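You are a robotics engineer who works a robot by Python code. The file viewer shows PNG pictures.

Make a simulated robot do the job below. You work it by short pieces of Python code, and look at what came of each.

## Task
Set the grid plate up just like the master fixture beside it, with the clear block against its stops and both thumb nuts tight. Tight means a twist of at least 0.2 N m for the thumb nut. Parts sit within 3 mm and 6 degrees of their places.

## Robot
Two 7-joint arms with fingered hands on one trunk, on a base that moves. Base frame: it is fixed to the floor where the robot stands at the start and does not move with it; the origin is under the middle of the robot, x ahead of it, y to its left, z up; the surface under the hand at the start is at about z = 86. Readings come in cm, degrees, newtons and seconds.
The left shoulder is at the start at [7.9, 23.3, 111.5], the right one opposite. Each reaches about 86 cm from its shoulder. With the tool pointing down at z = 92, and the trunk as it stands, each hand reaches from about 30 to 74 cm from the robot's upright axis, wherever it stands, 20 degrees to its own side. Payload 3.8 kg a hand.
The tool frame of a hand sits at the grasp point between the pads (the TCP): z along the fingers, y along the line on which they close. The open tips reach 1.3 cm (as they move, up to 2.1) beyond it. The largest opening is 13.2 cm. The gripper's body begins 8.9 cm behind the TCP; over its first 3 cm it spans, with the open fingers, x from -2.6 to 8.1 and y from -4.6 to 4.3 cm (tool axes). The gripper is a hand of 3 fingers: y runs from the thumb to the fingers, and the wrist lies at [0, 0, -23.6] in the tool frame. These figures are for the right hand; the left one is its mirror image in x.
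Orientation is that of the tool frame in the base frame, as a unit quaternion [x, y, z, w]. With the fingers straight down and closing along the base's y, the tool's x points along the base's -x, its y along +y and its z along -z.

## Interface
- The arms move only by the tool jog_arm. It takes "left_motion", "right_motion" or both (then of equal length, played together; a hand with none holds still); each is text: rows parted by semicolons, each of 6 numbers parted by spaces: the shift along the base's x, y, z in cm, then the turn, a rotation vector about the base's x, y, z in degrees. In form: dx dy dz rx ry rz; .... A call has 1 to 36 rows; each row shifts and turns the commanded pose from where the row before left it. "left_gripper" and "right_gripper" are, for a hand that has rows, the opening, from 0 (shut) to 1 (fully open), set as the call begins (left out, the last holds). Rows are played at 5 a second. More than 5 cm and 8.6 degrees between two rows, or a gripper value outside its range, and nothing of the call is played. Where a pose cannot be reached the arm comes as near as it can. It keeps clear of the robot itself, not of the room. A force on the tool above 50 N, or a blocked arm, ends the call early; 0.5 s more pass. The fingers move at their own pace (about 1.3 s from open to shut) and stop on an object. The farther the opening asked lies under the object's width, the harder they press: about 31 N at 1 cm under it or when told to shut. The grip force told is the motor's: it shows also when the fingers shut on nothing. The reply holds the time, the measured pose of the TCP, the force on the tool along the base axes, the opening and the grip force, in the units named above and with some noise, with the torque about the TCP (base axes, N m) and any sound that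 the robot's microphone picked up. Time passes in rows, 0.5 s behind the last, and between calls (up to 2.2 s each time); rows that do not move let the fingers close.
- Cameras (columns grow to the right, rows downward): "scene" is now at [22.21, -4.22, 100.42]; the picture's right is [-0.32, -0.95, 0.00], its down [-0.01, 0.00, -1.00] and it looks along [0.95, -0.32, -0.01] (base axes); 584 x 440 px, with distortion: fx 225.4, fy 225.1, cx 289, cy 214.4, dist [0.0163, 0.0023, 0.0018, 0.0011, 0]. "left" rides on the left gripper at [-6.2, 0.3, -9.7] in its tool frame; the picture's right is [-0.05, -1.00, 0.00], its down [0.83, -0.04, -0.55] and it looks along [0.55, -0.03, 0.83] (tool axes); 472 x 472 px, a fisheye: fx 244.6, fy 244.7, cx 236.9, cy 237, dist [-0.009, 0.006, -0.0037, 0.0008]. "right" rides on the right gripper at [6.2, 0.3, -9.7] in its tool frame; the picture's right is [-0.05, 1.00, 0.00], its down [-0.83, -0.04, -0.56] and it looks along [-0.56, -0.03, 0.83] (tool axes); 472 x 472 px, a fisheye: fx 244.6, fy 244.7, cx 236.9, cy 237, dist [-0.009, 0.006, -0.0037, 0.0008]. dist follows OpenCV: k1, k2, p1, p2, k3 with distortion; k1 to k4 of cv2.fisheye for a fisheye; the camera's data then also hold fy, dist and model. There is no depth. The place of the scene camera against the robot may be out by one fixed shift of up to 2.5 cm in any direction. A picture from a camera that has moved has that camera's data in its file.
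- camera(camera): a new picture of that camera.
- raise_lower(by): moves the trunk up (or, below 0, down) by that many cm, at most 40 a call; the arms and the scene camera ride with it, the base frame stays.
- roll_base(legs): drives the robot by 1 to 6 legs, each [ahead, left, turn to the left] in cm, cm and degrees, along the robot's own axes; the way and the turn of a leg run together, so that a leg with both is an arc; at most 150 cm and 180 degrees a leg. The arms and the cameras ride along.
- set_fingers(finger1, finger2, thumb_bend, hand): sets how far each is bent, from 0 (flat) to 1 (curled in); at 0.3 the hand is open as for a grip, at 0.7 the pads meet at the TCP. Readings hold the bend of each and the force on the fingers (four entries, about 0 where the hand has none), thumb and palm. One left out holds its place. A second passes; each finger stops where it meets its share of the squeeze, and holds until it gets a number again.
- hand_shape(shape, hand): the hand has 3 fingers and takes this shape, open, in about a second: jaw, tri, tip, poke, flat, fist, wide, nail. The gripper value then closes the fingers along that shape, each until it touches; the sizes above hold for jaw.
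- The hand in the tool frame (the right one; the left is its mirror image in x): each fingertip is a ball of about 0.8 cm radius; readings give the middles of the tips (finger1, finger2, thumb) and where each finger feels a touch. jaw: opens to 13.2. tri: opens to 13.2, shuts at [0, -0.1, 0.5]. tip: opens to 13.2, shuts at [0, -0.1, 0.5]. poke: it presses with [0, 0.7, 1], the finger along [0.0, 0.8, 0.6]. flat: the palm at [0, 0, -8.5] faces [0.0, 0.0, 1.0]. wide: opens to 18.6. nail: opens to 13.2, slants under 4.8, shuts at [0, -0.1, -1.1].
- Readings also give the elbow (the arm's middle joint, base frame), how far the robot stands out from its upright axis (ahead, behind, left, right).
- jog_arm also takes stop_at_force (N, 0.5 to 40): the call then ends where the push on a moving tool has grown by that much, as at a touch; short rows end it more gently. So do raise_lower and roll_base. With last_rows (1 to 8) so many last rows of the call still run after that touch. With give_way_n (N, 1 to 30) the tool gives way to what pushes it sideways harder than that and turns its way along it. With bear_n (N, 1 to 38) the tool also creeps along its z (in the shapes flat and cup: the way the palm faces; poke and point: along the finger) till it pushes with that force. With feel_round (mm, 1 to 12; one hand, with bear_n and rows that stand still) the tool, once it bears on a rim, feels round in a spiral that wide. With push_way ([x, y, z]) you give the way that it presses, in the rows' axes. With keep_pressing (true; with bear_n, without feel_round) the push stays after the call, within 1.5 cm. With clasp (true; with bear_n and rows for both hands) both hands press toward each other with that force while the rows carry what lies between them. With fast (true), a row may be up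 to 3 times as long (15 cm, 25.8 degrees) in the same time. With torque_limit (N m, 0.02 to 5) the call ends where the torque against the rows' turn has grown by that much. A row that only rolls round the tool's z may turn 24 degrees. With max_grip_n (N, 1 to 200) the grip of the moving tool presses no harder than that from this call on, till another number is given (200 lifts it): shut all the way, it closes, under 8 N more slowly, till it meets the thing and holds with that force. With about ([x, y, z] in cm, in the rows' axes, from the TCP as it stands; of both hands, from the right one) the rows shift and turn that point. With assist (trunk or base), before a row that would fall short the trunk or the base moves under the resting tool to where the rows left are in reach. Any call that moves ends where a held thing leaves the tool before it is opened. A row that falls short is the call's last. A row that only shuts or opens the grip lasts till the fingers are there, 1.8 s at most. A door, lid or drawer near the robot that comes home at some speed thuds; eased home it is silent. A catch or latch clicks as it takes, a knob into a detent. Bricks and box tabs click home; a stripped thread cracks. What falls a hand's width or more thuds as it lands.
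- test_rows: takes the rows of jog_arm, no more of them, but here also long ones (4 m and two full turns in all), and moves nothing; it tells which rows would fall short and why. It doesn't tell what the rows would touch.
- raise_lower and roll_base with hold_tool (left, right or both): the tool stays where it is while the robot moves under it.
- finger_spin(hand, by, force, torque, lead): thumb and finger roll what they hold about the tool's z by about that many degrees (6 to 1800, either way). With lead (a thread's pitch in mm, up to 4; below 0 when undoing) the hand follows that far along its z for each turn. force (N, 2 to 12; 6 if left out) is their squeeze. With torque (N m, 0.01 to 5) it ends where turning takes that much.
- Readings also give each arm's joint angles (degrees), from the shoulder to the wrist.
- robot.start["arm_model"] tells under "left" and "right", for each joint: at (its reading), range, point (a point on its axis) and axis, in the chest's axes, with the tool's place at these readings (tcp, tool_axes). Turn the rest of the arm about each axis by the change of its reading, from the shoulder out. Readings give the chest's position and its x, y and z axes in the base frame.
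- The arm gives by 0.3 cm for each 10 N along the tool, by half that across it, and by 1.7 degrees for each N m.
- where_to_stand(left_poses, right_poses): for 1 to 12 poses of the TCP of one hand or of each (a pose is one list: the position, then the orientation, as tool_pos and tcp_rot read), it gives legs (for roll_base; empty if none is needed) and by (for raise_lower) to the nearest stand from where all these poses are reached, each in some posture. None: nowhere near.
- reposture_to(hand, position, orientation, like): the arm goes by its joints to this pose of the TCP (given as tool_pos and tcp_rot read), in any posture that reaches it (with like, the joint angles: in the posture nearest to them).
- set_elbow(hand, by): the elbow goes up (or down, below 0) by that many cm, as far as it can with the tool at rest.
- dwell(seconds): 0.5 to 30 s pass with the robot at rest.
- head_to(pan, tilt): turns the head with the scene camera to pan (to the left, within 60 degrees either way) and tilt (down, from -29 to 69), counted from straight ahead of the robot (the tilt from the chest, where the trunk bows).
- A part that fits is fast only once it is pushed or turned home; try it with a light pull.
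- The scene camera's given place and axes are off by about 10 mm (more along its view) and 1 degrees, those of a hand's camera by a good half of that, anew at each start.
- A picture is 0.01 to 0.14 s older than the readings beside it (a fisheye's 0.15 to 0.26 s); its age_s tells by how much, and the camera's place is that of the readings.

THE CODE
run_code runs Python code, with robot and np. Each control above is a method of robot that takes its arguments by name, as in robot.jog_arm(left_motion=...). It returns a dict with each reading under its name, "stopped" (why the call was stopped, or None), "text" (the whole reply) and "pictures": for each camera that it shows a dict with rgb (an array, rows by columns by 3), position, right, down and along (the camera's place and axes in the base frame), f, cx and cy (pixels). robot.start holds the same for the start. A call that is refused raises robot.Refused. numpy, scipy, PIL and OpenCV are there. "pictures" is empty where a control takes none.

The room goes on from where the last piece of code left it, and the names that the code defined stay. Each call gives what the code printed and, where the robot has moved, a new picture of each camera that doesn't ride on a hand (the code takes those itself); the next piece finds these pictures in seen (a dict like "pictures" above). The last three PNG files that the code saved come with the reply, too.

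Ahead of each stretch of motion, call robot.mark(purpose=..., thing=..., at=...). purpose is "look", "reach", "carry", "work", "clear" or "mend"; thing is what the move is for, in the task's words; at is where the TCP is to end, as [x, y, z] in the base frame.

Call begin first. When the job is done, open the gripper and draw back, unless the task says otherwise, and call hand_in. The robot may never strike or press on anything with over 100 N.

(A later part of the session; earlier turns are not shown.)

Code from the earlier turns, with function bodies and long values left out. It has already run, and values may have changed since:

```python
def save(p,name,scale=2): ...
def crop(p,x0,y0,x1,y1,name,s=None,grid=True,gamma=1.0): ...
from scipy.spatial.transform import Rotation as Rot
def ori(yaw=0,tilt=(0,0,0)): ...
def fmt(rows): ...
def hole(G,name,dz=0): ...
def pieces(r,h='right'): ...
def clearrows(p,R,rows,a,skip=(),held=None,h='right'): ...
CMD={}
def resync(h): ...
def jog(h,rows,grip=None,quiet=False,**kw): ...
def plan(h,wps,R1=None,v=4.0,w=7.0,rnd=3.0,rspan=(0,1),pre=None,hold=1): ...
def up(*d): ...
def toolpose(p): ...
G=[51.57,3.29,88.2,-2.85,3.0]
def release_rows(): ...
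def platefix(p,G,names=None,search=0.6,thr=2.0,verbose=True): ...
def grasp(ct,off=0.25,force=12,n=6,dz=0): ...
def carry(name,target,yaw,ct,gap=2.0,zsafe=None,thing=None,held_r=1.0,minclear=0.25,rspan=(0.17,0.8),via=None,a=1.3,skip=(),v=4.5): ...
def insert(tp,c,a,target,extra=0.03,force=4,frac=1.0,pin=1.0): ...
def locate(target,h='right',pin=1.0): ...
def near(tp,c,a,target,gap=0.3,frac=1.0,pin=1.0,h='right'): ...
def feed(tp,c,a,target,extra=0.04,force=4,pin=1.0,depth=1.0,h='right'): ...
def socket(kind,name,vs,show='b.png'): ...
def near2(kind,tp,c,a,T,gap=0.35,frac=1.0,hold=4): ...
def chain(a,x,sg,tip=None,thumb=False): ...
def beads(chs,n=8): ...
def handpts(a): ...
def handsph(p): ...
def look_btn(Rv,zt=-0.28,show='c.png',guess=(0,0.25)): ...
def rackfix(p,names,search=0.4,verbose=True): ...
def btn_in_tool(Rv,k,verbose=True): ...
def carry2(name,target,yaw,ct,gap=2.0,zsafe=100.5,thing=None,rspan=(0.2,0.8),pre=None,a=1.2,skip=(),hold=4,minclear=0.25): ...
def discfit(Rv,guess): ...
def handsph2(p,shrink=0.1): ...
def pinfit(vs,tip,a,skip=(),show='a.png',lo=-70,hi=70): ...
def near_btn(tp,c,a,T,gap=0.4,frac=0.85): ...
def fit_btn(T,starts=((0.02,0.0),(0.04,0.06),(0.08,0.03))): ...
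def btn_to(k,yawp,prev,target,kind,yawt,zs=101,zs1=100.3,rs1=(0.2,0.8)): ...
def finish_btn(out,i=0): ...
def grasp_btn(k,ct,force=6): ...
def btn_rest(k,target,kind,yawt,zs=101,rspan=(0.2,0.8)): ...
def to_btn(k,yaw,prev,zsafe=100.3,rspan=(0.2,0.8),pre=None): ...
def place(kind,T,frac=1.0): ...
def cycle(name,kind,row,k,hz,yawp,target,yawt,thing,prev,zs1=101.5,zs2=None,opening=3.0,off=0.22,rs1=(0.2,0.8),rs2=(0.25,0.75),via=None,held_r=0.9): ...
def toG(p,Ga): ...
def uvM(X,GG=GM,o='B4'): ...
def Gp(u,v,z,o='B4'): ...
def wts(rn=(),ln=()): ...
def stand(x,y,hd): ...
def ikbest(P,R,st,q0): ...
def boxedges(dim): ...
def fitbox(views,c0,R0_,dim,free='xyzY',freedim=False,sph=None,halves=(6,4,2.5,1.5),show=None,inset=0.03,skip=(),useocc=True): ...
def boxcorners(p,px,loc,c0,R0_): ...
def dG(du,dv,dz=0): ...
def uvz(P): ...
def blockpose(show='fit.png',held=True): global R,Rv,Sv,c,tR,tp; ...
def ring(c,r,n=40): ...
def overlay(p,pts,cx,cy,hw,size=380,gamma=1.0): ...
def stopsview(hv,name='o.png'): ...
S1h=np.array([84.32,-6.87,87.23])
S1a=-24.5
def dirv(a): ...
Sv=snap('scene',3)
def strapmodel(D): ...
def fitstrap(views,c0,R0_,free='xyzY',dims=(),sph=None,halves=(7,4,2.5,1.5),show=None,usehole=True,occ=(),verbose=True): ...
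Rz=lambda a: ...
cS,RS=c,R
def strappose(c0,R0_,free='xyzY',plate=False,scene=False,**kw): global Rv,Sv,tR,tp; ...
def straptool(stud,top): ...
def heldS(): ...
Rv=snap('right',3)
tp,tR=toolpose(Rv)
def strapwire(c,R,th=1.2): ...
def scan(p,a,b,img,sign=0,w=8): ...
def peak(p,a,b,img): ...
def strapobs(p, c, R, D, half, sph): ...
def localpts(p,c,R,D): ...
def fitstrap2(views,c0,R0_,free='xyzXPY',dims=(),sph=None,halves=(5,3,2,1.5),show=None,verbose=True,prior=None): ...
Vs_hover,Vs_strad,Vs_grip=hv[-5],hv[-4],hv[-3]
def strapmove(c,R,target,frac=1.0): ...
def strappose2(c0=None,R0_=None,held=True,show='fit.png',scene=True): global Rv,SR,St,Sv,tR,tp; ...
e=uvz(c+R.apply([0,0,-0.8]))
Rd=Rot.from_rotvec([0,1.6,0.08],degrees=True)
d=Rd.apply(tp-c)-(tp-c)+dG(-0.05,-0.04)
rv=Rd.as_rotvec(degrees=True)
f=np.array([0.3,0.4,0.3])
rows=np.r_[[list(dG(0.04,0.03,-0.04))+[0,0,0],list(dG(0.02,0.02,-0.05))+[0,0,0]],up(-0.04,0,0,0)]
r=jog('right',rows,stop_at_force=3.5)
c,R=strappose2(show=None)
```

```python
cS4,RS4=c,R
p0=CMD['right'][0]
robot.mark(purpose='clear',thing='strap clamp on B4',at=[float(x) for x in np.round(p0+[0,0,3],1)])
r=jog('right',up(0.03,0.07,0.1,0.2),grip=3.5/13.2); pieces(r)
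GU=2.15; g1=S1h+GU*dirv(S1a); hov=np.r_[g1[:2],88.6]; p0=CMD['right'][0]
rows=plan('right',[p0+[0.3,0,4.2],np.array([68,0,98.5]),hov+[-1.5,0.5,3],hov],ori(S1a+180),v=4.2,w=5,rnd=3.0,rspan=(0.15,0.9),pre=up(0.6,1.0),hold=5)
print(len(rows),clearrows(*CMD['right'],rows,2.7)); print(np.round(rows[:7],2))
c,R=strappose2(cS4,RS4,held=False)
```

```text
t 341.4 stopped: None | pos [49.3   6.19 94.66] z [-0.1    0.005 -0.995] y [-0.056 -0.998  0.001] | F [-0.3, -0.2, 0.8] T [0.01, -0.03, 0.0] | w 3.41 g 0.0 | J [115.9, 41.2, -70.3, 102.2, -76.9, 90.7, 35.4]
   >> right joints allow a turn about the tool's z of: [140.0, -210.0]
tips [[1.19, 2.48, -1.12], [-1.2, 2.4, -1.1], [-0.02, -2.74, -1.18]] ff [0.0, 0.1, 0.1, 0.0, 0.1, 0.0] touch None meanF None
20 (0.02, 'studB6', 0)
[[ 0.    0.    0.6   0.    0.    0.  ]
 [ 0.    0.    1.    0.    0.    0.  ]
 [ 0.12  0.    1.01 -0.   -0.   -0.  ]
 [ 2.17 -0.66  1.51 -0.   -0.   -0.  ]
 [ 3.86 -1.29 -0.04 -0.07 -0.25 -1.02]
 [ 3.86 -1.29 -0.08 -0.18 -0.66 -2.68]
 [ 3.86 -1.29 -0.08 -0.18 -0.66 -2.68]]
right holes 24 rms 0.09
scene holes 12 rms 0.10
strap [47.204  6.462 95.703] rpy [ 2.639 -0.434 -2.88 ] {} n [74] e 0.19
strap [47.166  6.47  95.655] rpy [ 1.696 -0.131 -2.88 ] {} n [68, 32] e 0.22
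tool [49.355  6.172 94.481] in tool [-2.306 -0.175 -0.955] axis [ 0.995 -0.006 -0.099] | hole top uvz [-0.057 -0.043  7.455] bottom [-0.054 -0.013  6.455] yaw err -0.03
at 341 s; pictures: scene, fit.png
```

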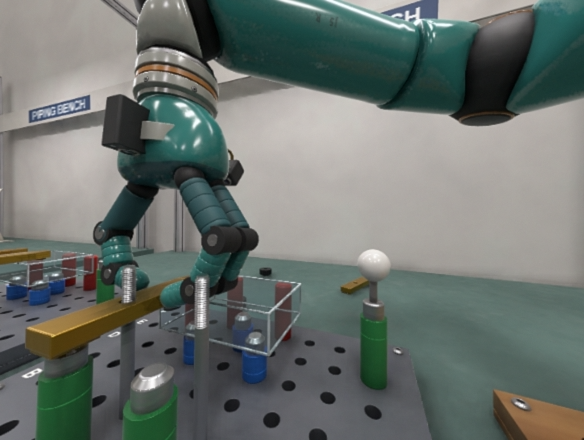

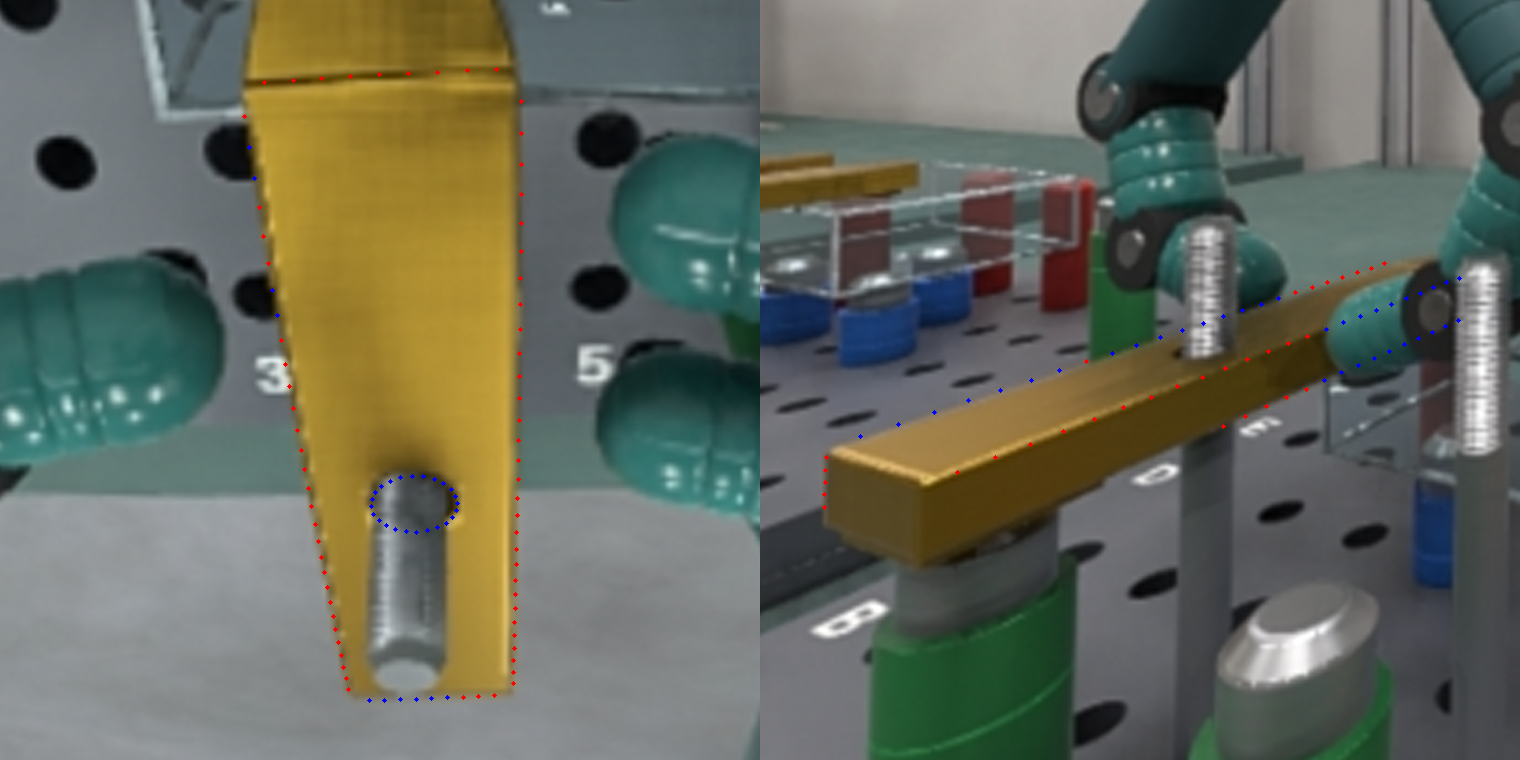

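```python
cS4,RS4=c,R
robot.mark(purpose='reach',thing='strap clamp for B6',at=[float(x) for x in np.round(np.r_[g1[:2],85.75],1)])
pre=[list(dG(0.25,0.05,0.5))+[0,0,0],list(dG(0.45,0.05,1.0))+[0,0,0]]
rows=plan('right',[p0+[1.9,0,4.2],np.array([68,0,98.5]),hov+[-1.5,0.5,3],hov],ori(S1a+180),v=4.2,w=5,rnd=3.0,rspan=(0.15,0.9),pre=pre,hold=5)
print(len(rows),clearrows(*CMD['right'],rows,2.45)); print(np.round(rows[:7],2))
r=jog('right',rows); pieces(r)
c,R=strappose(S1h,Rz(S1a),halves=(10,6,3,1.5)); save(Rv,'r.png',2)
```

```text
20 (0.15, 'studB6', 0)
[[ 0.25  0.04  0.5   0.    0.    0.  ]
 [ 0.45  0.03  1.    0.    0.    0.  ]
 [ 0.4  -0.02  0.91 -0.   -0.   -0.  ]
 [ 2.19 -0.57  1.65 -0.   -0.   -0.  ]
 [ 3.74 -1.35  0.03 -0.07 -0.25 -1.02]
 [ 3.74 -1.37 -0.08 -0.18 -0.66 -2.68]
 [ 3.74 -1.37 -0.08 -0.18 -0.66 -2.68]]
t 345.5 stopped: None | pos [86.35 -7.68 88.68] z [-0.002  0.002 -1.   ] y [-0.418 -0.908 -0.002] | F [0.3, 0.1, -0.2] T [-0.02, -0.03, 0.0] | w 3.41 g 0.1 | J [103.6, 58.5, -71.7, 58.3, -87.5, 90.4, -7.3]
   >> right joints allow a turn about the tool's z of: [180.0, -160.0]
tips [[1.19, 2.48, -1.12], [-1.2, 2.4, -1.1], [-0.02, -2.74, -1.18]] ff [0.1, 0.1, 0.0, 0.0, 0.0, 0.0] touch None meanF [-0.24, -0.04, 0.15]
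strap [84.563 -6.969 87.101] rpy [  0.      0.    -24.736] {} n [113] e 0.36
tool [86.35 -7.68 88.68] hole in tool [-1.917  0.103  1.584] axis in tool [ 1.     0.    -0.002] up [-0.002 -0.002 -1.   ]
at 346 s; pictures: scene, fit.png, r.png
```

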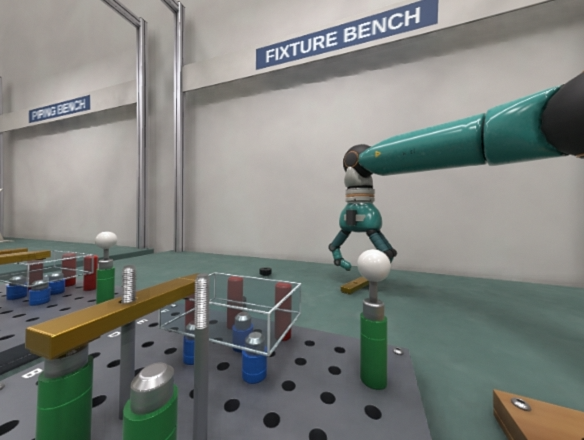

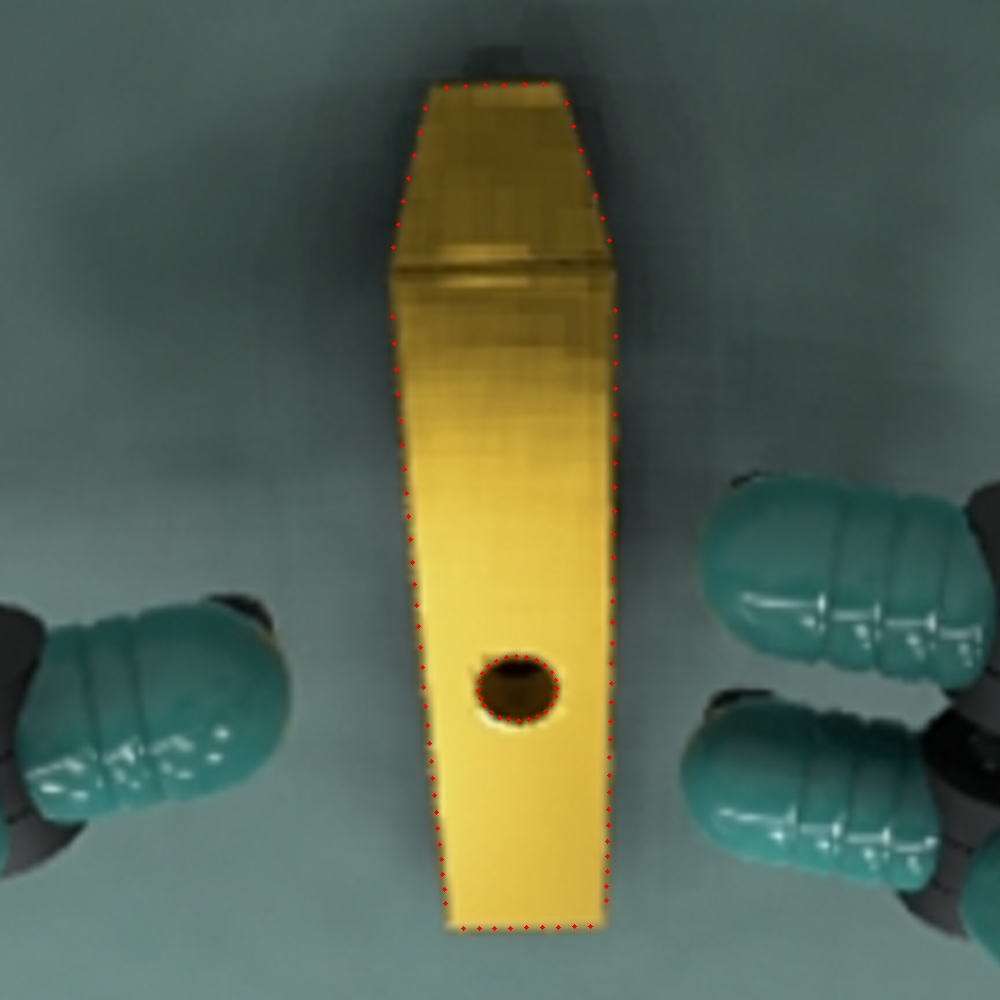

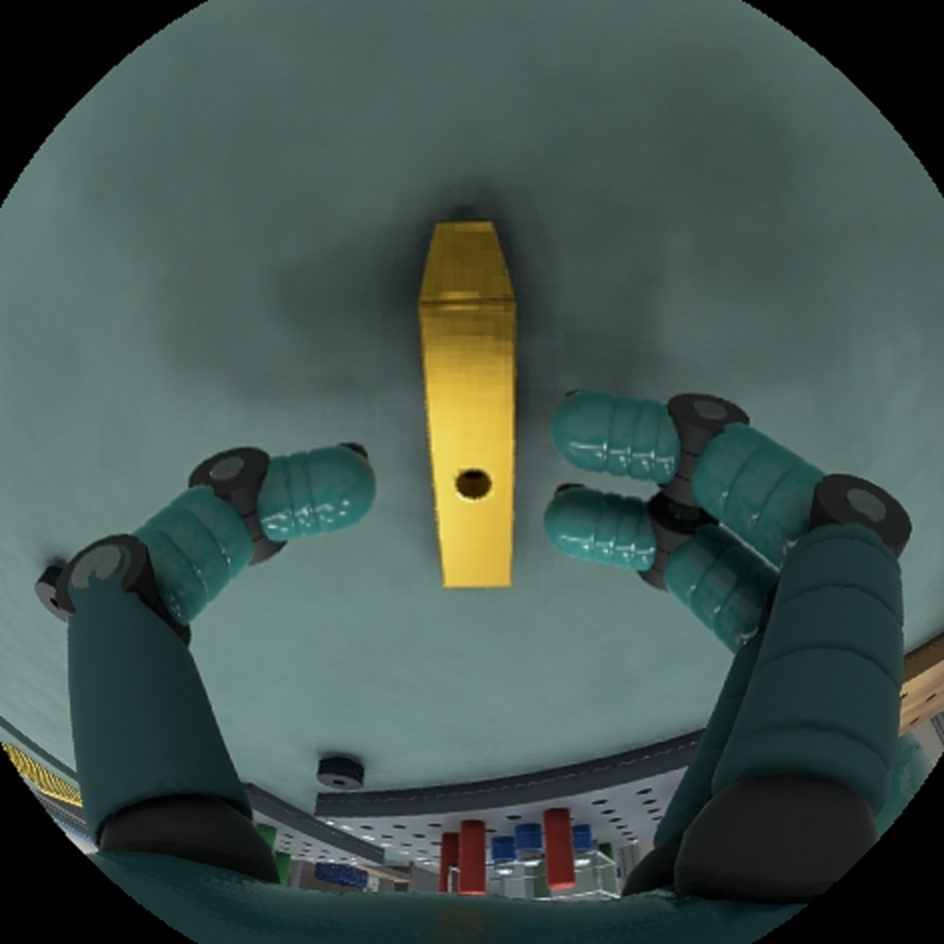

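```python
h=tR.inv().apply(c-tp); d=tR.apply([h[0]+2.25,h[1]+0.15,0])+np.array([0,0,-(h[2]+1.40-0.5)]); print(d)
fz=np.array([0.12,0.25,0.3,0.22,0.11]); fx=np.array([0.45,0.4,0.15,0,0])
rows=np.r_[np.c_[fx*d[0],fx*d[1],fz*d[2],np.zeros((5,3))],np.zeros((3,6))]
r=jog('right',rows,stop_at_force=4); pieces(r)
c,R=strappose(c,R,halves=(5,3,1.5))
c_,R_,D=fitstrap2([Rv],c,R,free='xyzY',sph=handsph(Rv)); print(tR.inv().apply(c_-tp))
c_,R_,D=fitstrap2([Vs_strad],cS,RS,free='xyzY',sph=handsph(Vs_strad)); a_,b_=toolpose(Vs_strad); print(b_.inv().apply(c_-a_))
```

```text
[ 0.197 -0.369 -2.485]
t 347.8 stopped: None | pos [86.4  -8.08 86.11] z [-0.002  0.002 -1.   ] y [-0.418 -0.908 -0.002] | F [0.6, 0.6, 0.1] T [0.03, 0.0, 0.03] | w 3.41 g 0.1 | J [101.0, 58.4, -72.0, 58.6, -88.0, 87.8, -7.5]
   >> right joints allow a turn about the tool's z of: [180.0, -160.0]
tips [[1.19, 2.48, -1.12], [-1.2, 2.4, -1.1], [-0.02, -2.74, -1.18]] ff [0.1, 0.0, 0.0, 0.1, 0.0, 0.0] touch None meanF [-0.08, -0.39, -0.03]
strap [84.451 -6.946 87.149] rpy [  0.      0.    -24.714] {} n [113] e 0.42
tool [86.4  -8.08 86.11] hole in tool [-2.247 -0.218 -1.033] axis in tool [ 1.     0.    -0.002] up [-0.002 -0.002 -1.   ]
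strap [84.828 -7.159 87.64 ] rpy [  0.      0.    -24.666] {} n [90] e 0.23
[-1.816 -0.182 -1.526]
strap [ 94.794 -37.46   87.192] rpy [   0.       0.    -104.334] {} n [82] e 0.22
[-2.372  0.019 -0.937]
at 348 s; pictures: scene, fit.png
```

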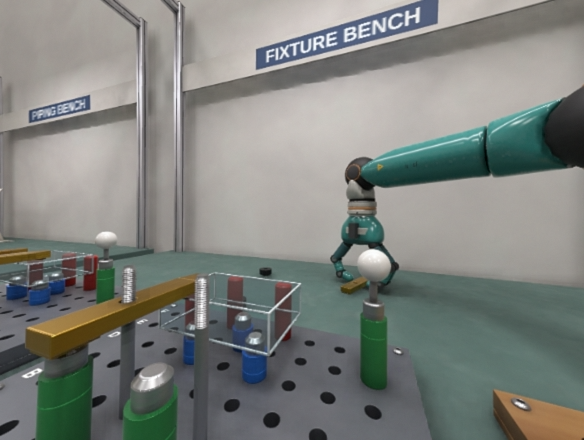

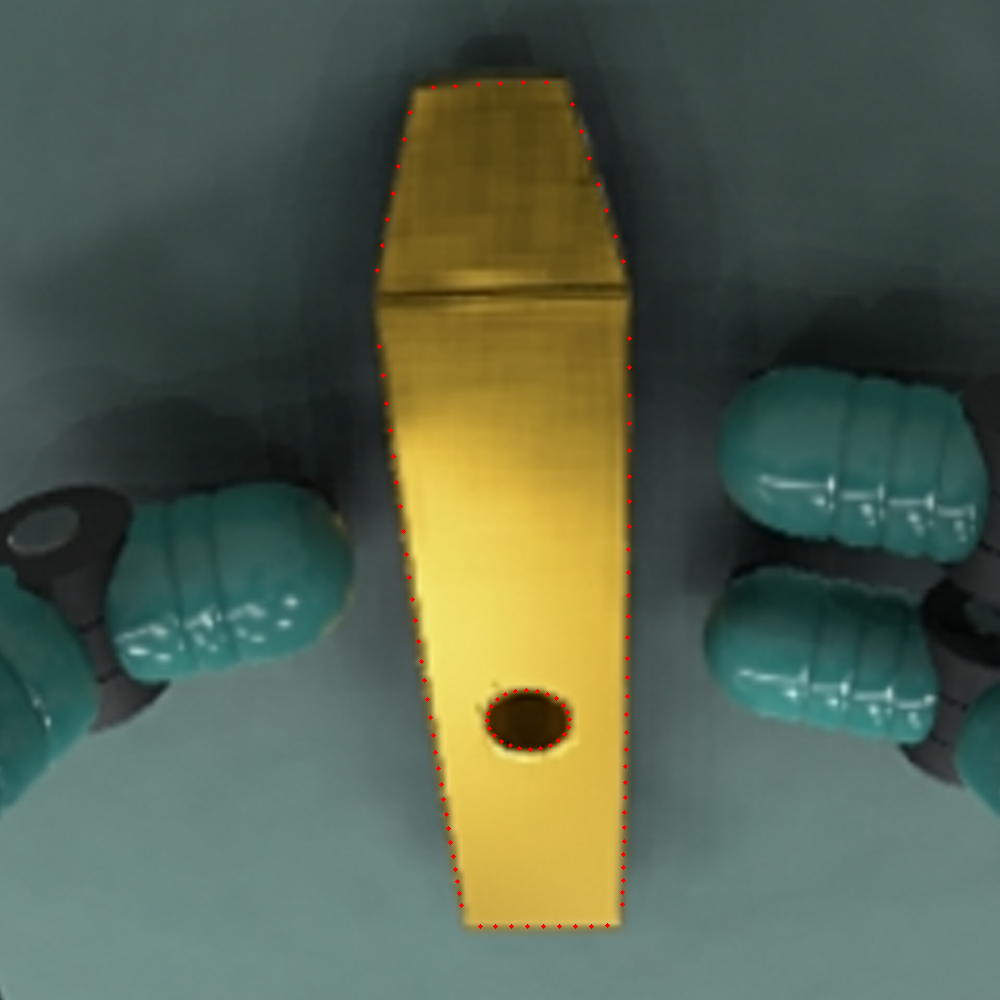

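```python
h=tR.inv().apply(c-tp); d=tR.apply([0,h[1]+0.15,0])+np.array([0,0,-(h[2]+1.40)]); print(d)
rows=[list(d*f)+[0,0,0] for f in (0.4,0.35,0.25)]+up(0,0)
r=jog('right',rows,stop_at_force=3); pieces(r)
if not r['stopped'] and r['right_mean force'][2]<1:
    r=jog('right',np.zeros((7,6)),grip=0,max_grip_n=17); pieces(r)
c,R=strappose(c,R,free='xyzXPY')
```

```text
[ 0.028  0.061 -0.366]
t 349.0 stopped: None | pos [86.47 -8.05 85.64] z [-0.002  0.002 -1.   ] y [-0.418 -0.908 -0.002] | F [-0.5, -0.9, 1.1] T [-0.03, -0.01, 0.0] | w 3.39 g 0.2 | J [101.6, 58.4, -74.1, 58.5, -86.8, 86.6, -7.6]
   >> right joints allow a turn about the tool's z of: [180.0, -160.0]
tips [[1.19, 2.48, -1.12], [-1.2, 2.4, -1.1], [-0.02, -2.74, -1.18]] ff [0.9, 0.2, 0.0, 0.1, 0.1, 0.1] touch [[1.28, 2.12, -0.28], [-0.93, 2.01, -0.38], None] meanF [-0.04, -0.7, 1.17]
strap [84.521 -6.909 87.005] rpy [ -1.58    0.597 -24.63 ] {} n [113] e 0.34
tool [86.47 -8.05 85.64] hole in tool [-2.251 -0.224 -1.359] axis in tool [ 1.    -0.001  0.008] up [ 0.008 -0.029 -1.   ]
at 349 s; pictures: scene, fit.png
```

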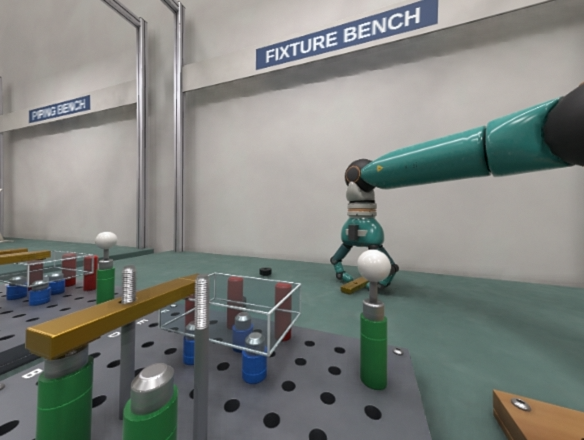

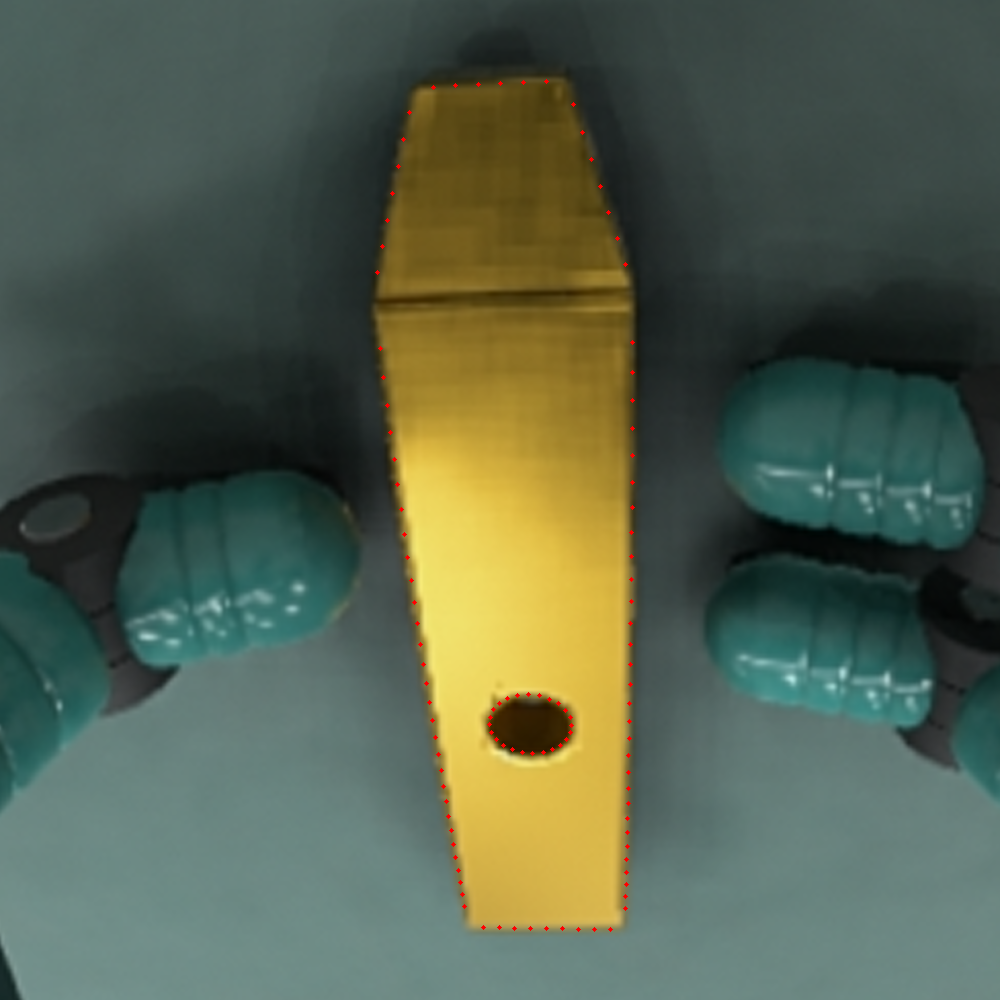

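```python
r=jog('right',up(0.1,0)); pieces(r)
r=jog('right',np.zeros((7,6)),grip=0,max_grip_n=17); pieces(r)
c,R=strappose(c,R,free='xyzXPY')
```

```text
t 349.5 stopped: None | pos [86.46 -8.02 85.66] z [-0.002  0.002 -1.   ] y [-0.418 -0.908 -0.002] | F [0.1, 0.2, 1.2] T [0.02, -0.01, -0.01] | w 3.53 g 0.0 | J [101.7, 58.4, -74.1, 58.5, -86.7, 86.6, -7.6]
   >> right joints allow a turn about the tool's z of: [180.0, -160.0]
tips [[1.19, 2.48, -1.12], [-1.22, 2.64, -1.15], [-0.02, -2.74, -1.18]] ff [1.0, 0.0, 0.0, 0.0, 0.0, 0.0] touch [[1.27, 2.05, -0.34], None, None] meanF None
t 351.5 stopped: None | pos [86.46 -8.06 85.65] z [-0.002  0.002 -1.   ] y [-0.418 -0.908 -0.002] | F [-0.1, 0.0, -0.4] T [0.0, -0.02, -0.04] | w 1.61 g 16.7 | J [101.6, 58.5, -74.1, 58.6, -86.7, 86.6, -7.5]
   >> right joints allow a turn about the tool's z of: [180.0, -160.0]
tips [[1.21, 1.57, -1.11], [-1.23, 1.54, -1.03], [0.05, -1.89, -1.26]] ff [7.5, 6.6, 0.0, 0.1, 14.4, 0.0] touch [[1.23, 0.85, -1.1], [-1.14, 0.84, -1.14], [-0.03, -1.27, -1.26]] meanF [0.1, 0.27, 0.61]
strap [84.536 -6.932 87.04 ] rpy [ -1.516   0.259 -24.632] {} n [101] e 0.36
tool [86.46 -8.06 85.65] hole in tool [-2.222 -0.222 -1.384] axis in tool [ 1.    -0.001  0.002] up [ 0.002 -0.028 -1.   ]
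at 352 s; pictures: scene, fit.png
```

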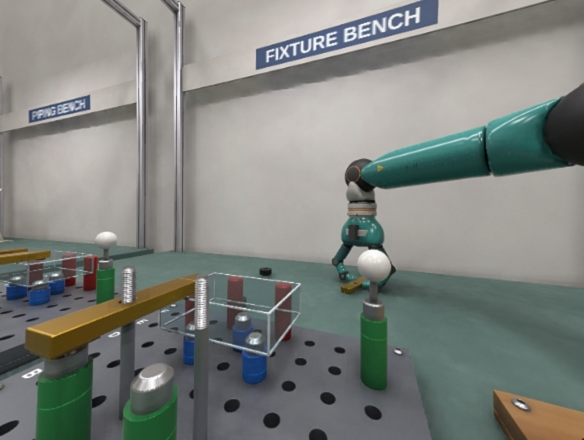

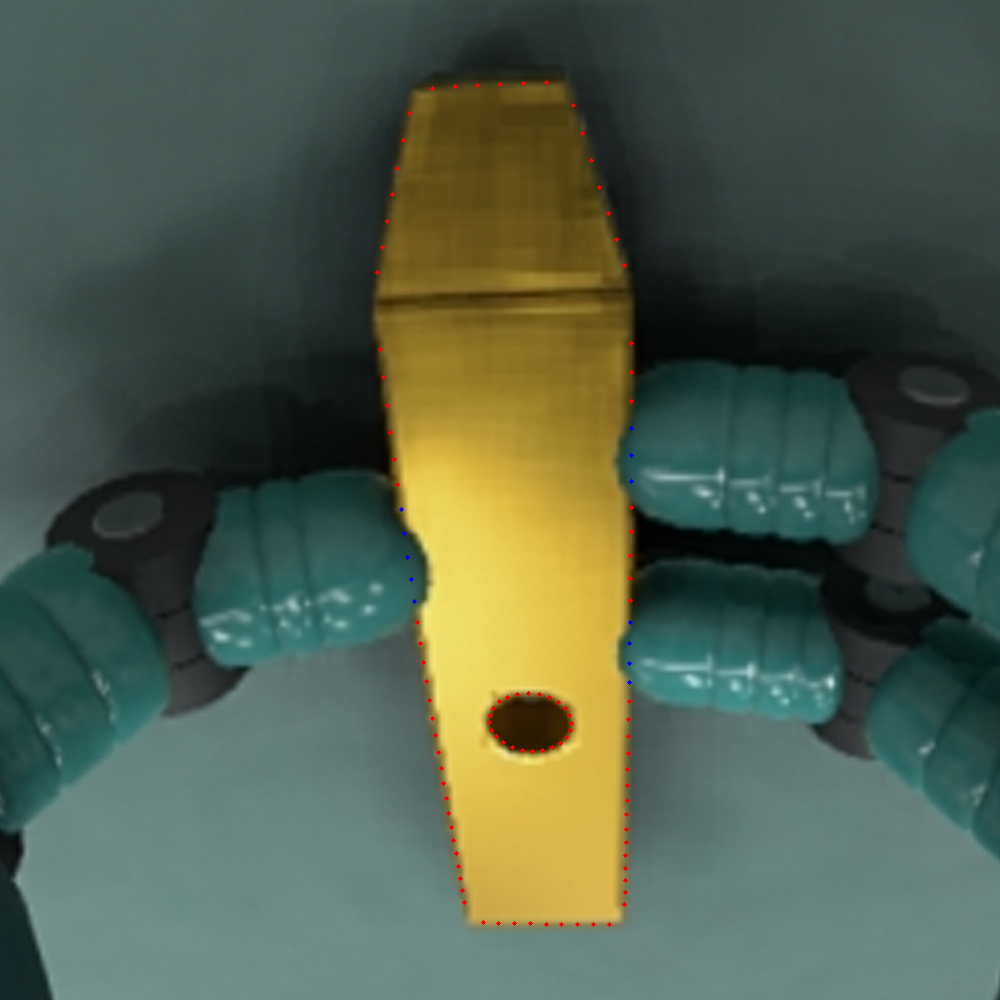

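```python
St=tR.inv().apply(c-tp); SR=tR.inv()*Rz(R.as_euler('xyz',degrees=True)[2])
RS_T=Rz(G[3])*Rot.from_euler('y',2.0,degrees=True)
hov,TR=straptool('B6',97.8+1.25+0.9); print(hov)
resync('right'); p0=CMD['right'][0]
robot.mark(purpose='carry',thing='strap clamp onto stud B6',at=[float(x) for x in np.round(straptool('B6',95.65)[0],1)])
rows=plan('right',[p0+[-0.8,0.3,7],np.array([67,0.5,100.2]),hov+[3,0,1.2],hov],TR,v=3.8,w=5,rnd=5.0,rspan=(0.1,0.8),pre=up(0.3,0.6,0.9),hold=6)
cl=clearrows(*CMD['right'],rows,1.8,held=heldS()); print(len(rows),cl)
t=robot.test_rows(right_motion=fmt(rows))['text']; print(t)
if cl[0]>0.6 and 'every row' in t:
    r=jog('right',rows); pieces(r)
    c,R=strappose2(); save(Rv,'r.png',2)
```

```text
[49.081  0.187 98.483]
23 (0.86, 'studB6/part', 16)
every row is in reach
right fingertips at the last pose, as now bent (base frame): [[50.2, -1.4, 99.6], [47.8, -1.3, 99.7], [49.2, 2.0, 99.8]]
t 356.2 stopped: None | pos [49.17  0.04 98.76] z [-0.04   0.005 -0.999] y [-0.054 -0.999 -0.003] | F [0.3, 0.2, -2.4] T [-0.01, -0.03, 0.0] | w 1.56 g 16.5 | J [119.3, 50.1, -66.5, 115.0, -72.2, 94.4, 41.5]
   >> right joints allow a turn about the tool's z of: [160.0, -210.0]
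tips [[1.21, 1.57, -1.11], [-1.23, 1.54, -1.03], [0.05, -1.89, -1.26]] ff [7.5, 6.6, 0.0, 0.0, 14.1, 0.1] touch [[1.16, 0.91, -1.1], [-1.17, 0.89, -1.1], [-0.04, -1.28, -1.19]] meanF [-0.25, -0.14, -2.08]
right holes 20 rms 0.13
scene holes 12 rms 0.12
strap [ 47.014   0.366 100.245] rpy [ 0.986  0.524 -2.887] {} n [87] e 0.26
strap [ 47.005   0.367 100.216] rpy [ 0.645  0.356 -2.821] {} n [87, 30] e 0.28
tool [49.153  0.035 98.743] in tool [-2.221 -0.212 -1.384] axis [ 0.999 -0.007 -0.034] | hole top uvz [ 0.086 -6.146 12.016] bottom [ 0.08  -6.135 11.016] yaw err 0.03
at 356 s; pictures: scene, fit.png, r.png
```

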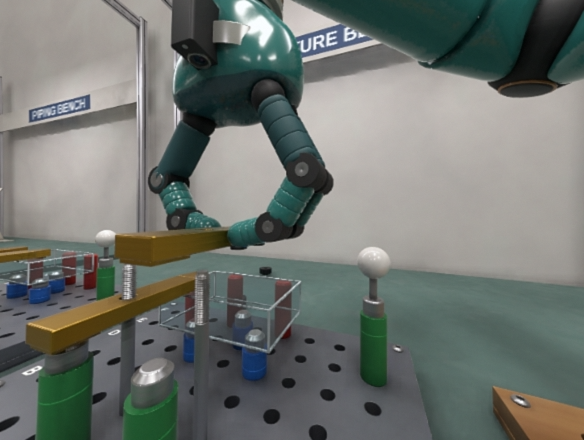

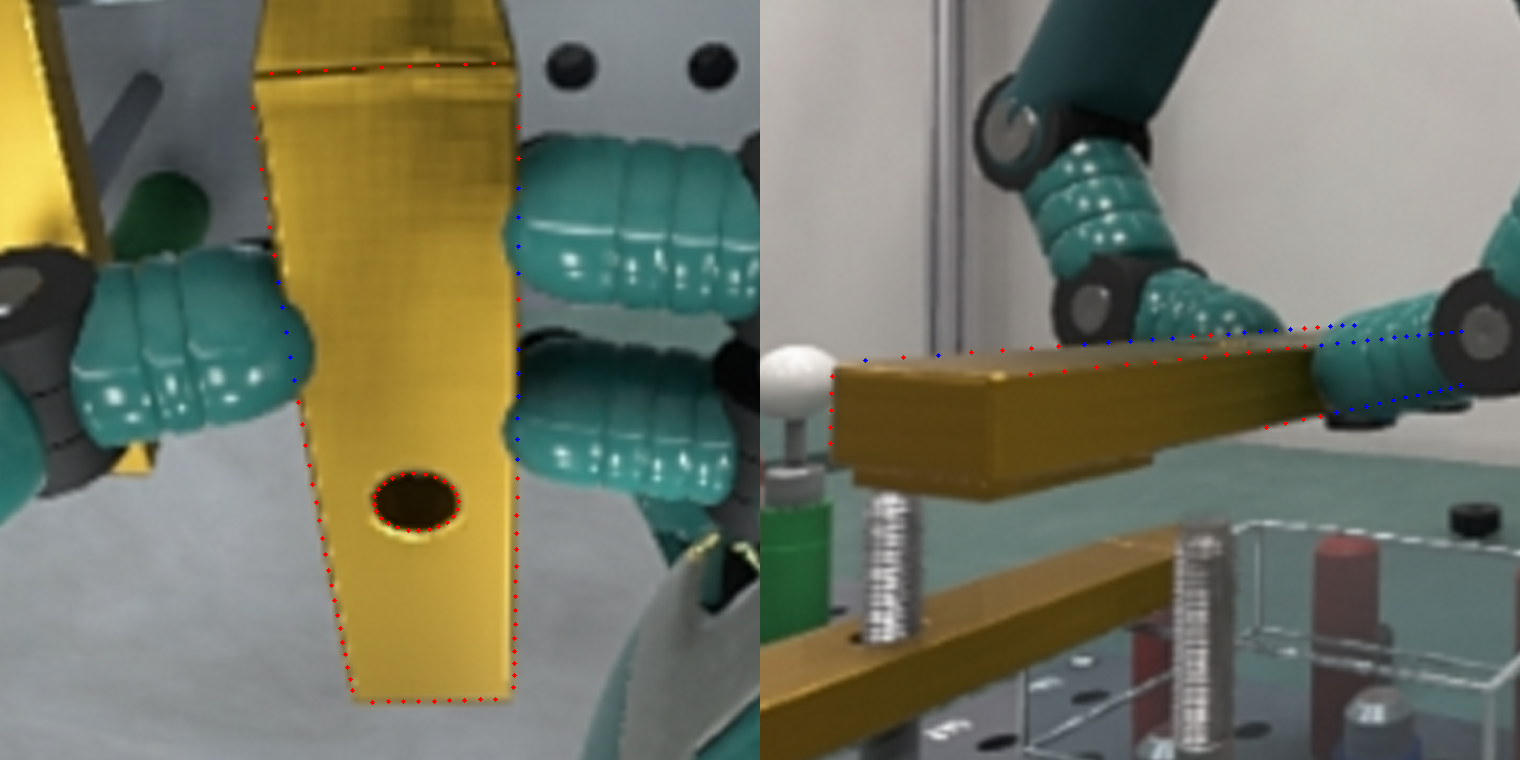

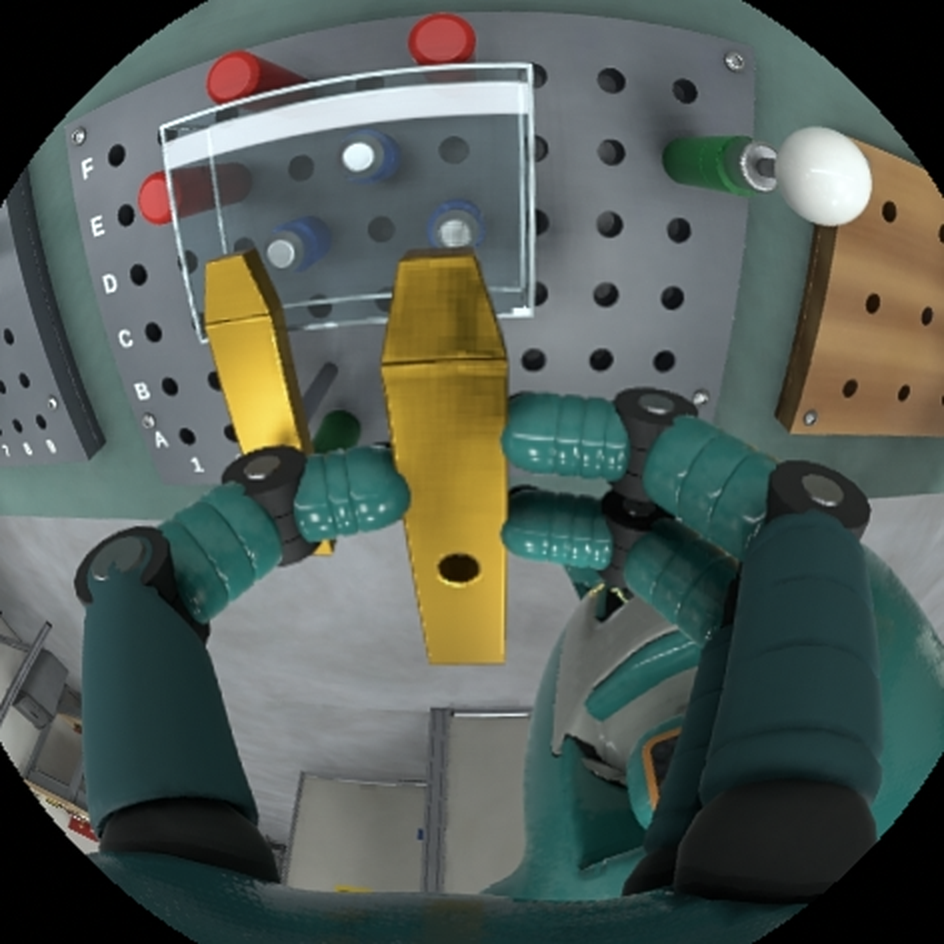

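```python
d=hole(G,'B6',9.6+1.0+0.38)-c; print(d)
fz=np.array([0.15,0.3,0.3,0.18,0.07]); fx=np.array([0.4,0.4,0.2,0,0])
rows=np.r_[np.c_[fx*d[0],fx*d[1],fz*d[2],np.zeros((5,3))],np.zeros((4,6))]
r=jog('right',rows,stop_at_force=3); pieces(r)
c,R=strappose2()
```

```text
[-0.079  0.15  -1.036]
t 358.2 stopped: None | pos [48.98  0.35 97.56] z [-0.04   0.005 -0.999] y [-0.054 -0.999 -0.003] | F [0.1, 0.1, -2.0] T [0.0, -0.03, -0.01] | w 1.56 g 16.8 | J [118.3, 49.4, -67.2, 115.3, -73.6, 93.5, 41.9]
   >> right joints allow a turn about the tool's z of: [160.0, -210.0]
tips [[1.21, 1.57, -1.11], [-1.23, 1.54, -1.03], [0.05, -1.89, -1.26]] ff [7.5, 6.6, 0.0, 0.1, 14.2, 0.0] touch [[1.2, 0.99, -1.1], [-1.13, 0.85, -1.08], [-0.03, -1.34, -1.14]] meanF [0.23, -0.44, -1.88]
right holes 23 rms 0.11
scene holes 12 rms 0.12
strap [46.833  0.626 99.126] rpy [ 1.012  0.441 -2.879] {} n [88] e 0.28
strap [46.837  0.624 99.117] rpy [ 1.07   0.299 -2.832] {} n [88, 28] e 0.22
tool [48.971  0.297 97.627] in tool [-2.205 -0.209 -1.405] axis [ 0.999 -0.007 -0.034] | hole top uvz [-0.095 -5.898 10.917] bottom [-0.1   -5.879  9.917] yaw err 0.02
at 358 s; pictures: scene, fit.png
```

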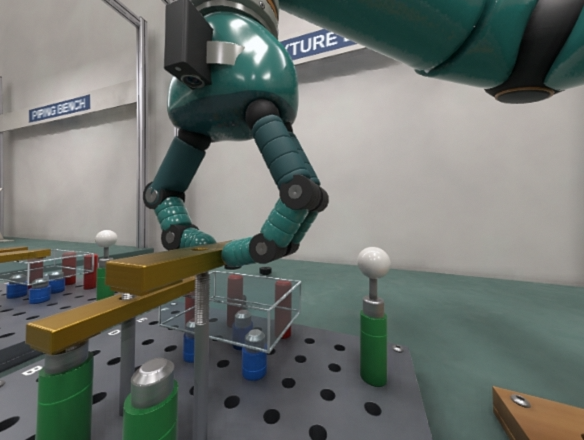

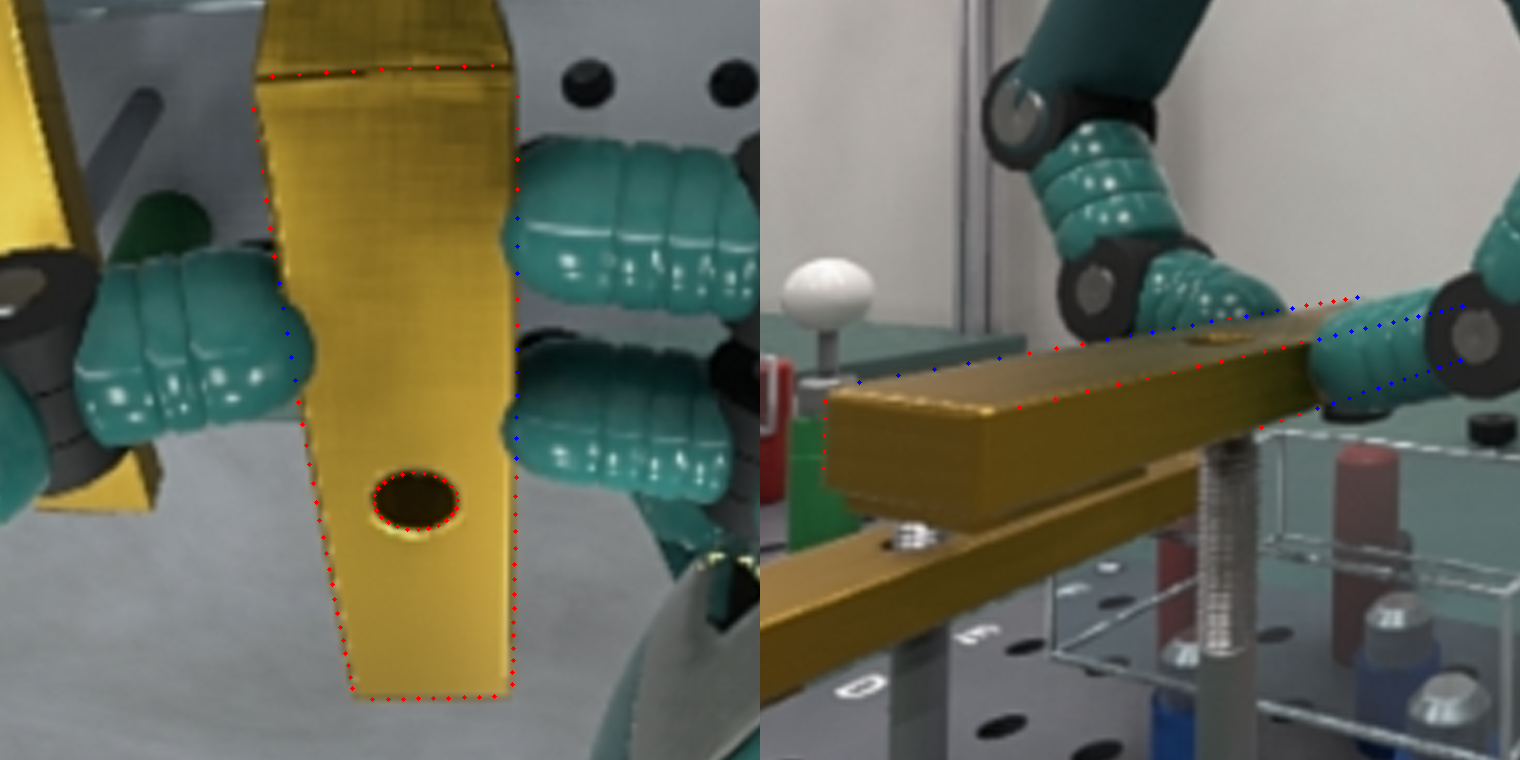

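```python
e=uvz(c+R.apply([0,0,-0.6]))+[0,6,0]; d=dG(-e[0],-e[1]); print(d)
rows=np.r_[[list(d*0.7)+[0,0,0],list(d*0.3)+[0,0,0]],up(0,-0.1,-0.12,-0.12,-0.12,-0.15,-0.2,-0.25,-0.3,-0.3,-0.25,-0.1,0,0,0)]
r=jog('right',rows,stop_at_force=2.5); pieces(r)
c,R=strappose2()
```

```text
[ 0.092 -0.118  0.   ]
t 361.9 stopped: None | pos [49.2   0.09 95.63] z [-0.04   0.005 -0.999] y [-0.054 -0.999 -0.003] | F [0.2, -0.2, -1.9] T [-0.02, -0.05, -0.02] | w 1.55 g 16.7 | J [116.3, 49.4, -68.4, 116.4, -76.0, 92.1, 42.0]
   >> right joints allow a turn about the tool's z of: [130.0, -210.0]
tips [[1.21, 1.57, -1.11], [-1.23, 1.54, -1.03], [0.05, -1.89, -1.26]] ff [7.4, 7.0, 0.1, 0.0, 14.5, 0.1] touch [[1.2, 0.92, -1.06], [-1.18, 0.82, -1.16], [-0.02, -1.29, -1.15]] meanF [0.11, 0.11, -2.01]
right holes 20 rms 0.11
scene holes 10 rms 0.11
strap [47.031  0.495 97.218] rpy [ 0.808  0.019 -2.89 ] {} n [72] e 0.18
strap [47.006  0.498 97.182] rpy [ 1.218  0.283 -2.868] {} n [71, 18] e 0.19
tool [49.138  0.175 95.654] in tool [-2.204 -0.207 -1.444] axis [ 0.999 -0.006 -0.033] | hole top uvz [ 0.081 -6.015  8.982] bottom [ 0.076 -5.994  7.982] yaw err -0.02
at 362 s; pictures: scene, fit.png
```

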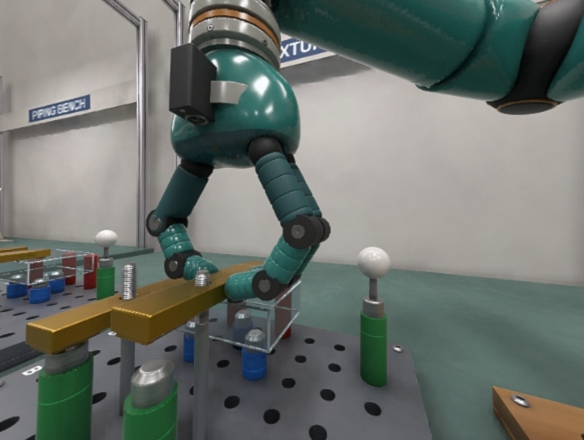

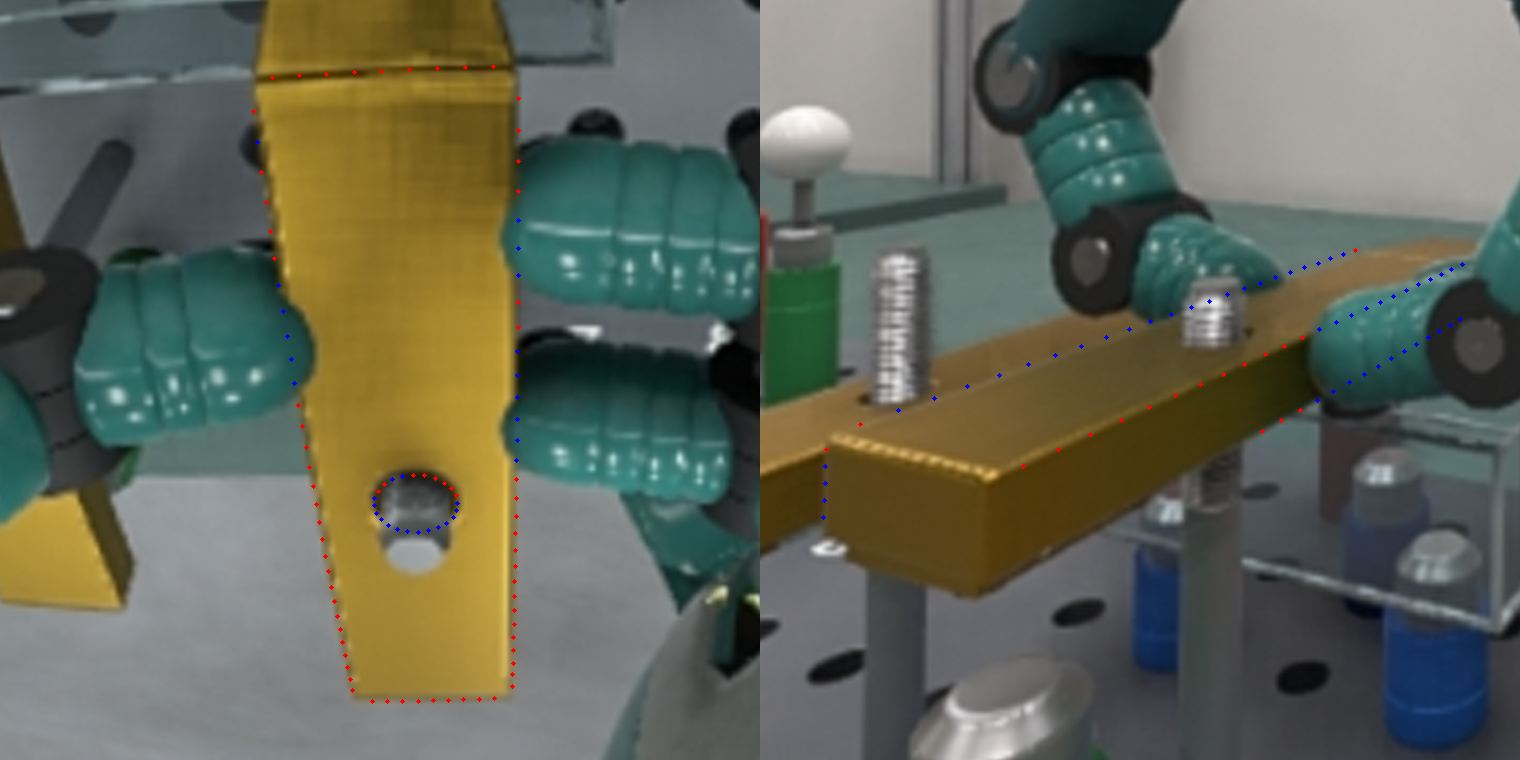

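```python
rows=np.array(up(-0.15,-0.3,-0.35,-0.3,-0.2,-0.12,-0.08,-0.06,-0.04,0,0,0),float); rows[0,:3]+=dG(-0.04,0)
r=jog('right',rows,stop_at_force=3); pieces(r)
c,R=strappose2()
save(Rv,'r.png',2)
```

```text
t 364.0 stopped: stopped in row 8 (right hand): the force on the tool changed by as much as was asked; the commanded pose now lies on the row's line, as far along as the tool got | pos [49.04  0.19 93.97] z [-0.04   0.005 -0.999] y [-0.054 -0.999 -0.003] | F [0.6, -0.3, 0.7] T [-0.01, -0.05, 0.01] | w 1.54 g 16.6 | J [114.7, 48.9, -70.0, 117.1, -78.1, 90.5, 42.2]
   >> right joints allow a turn about the tool's z of: [130.0, -210.0]
   >> stopped in row 8 (right hand): the force on the tool changed by as much as was asked; the commanded pose now lies on the row's line, as far along as the tool got
tips [[1.25, 1.4, -1.08], [-1.14, 1.4, -1.15], [0.05, -1.89, -1.26]] ff [8.3, 7.2, 0.0, 0.1, 15.9, 0.0] touch [[1.12, 0.99, -1.1], [-1.22, 0.87, -1.11], [-0.06, -1.27, -1.21]] meanF None
right holes 19 rms 0.13
scene holes 9 rms 0.05
strap [46.951  0.563 95.772] rpy [ 1.117 -0.32  -3.017] {} n [64] e 0.16
strap [46.916  0.562 95.714] rpy [ 3.653 -0.026 -2.973] {} n [63, 24] e 0.19
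tool [49.049  0.223 94.21 ] in tool [-2.204 -0.222 -1.421] axis [ 0.999 -0.004 -0.038] | hole top uvz [-0.013 -5.956  7.514] bottom [-0.012 -5.892  6.516] yaw err -0.12
at 364 s; pictures: scene, fit.png, r.png
```

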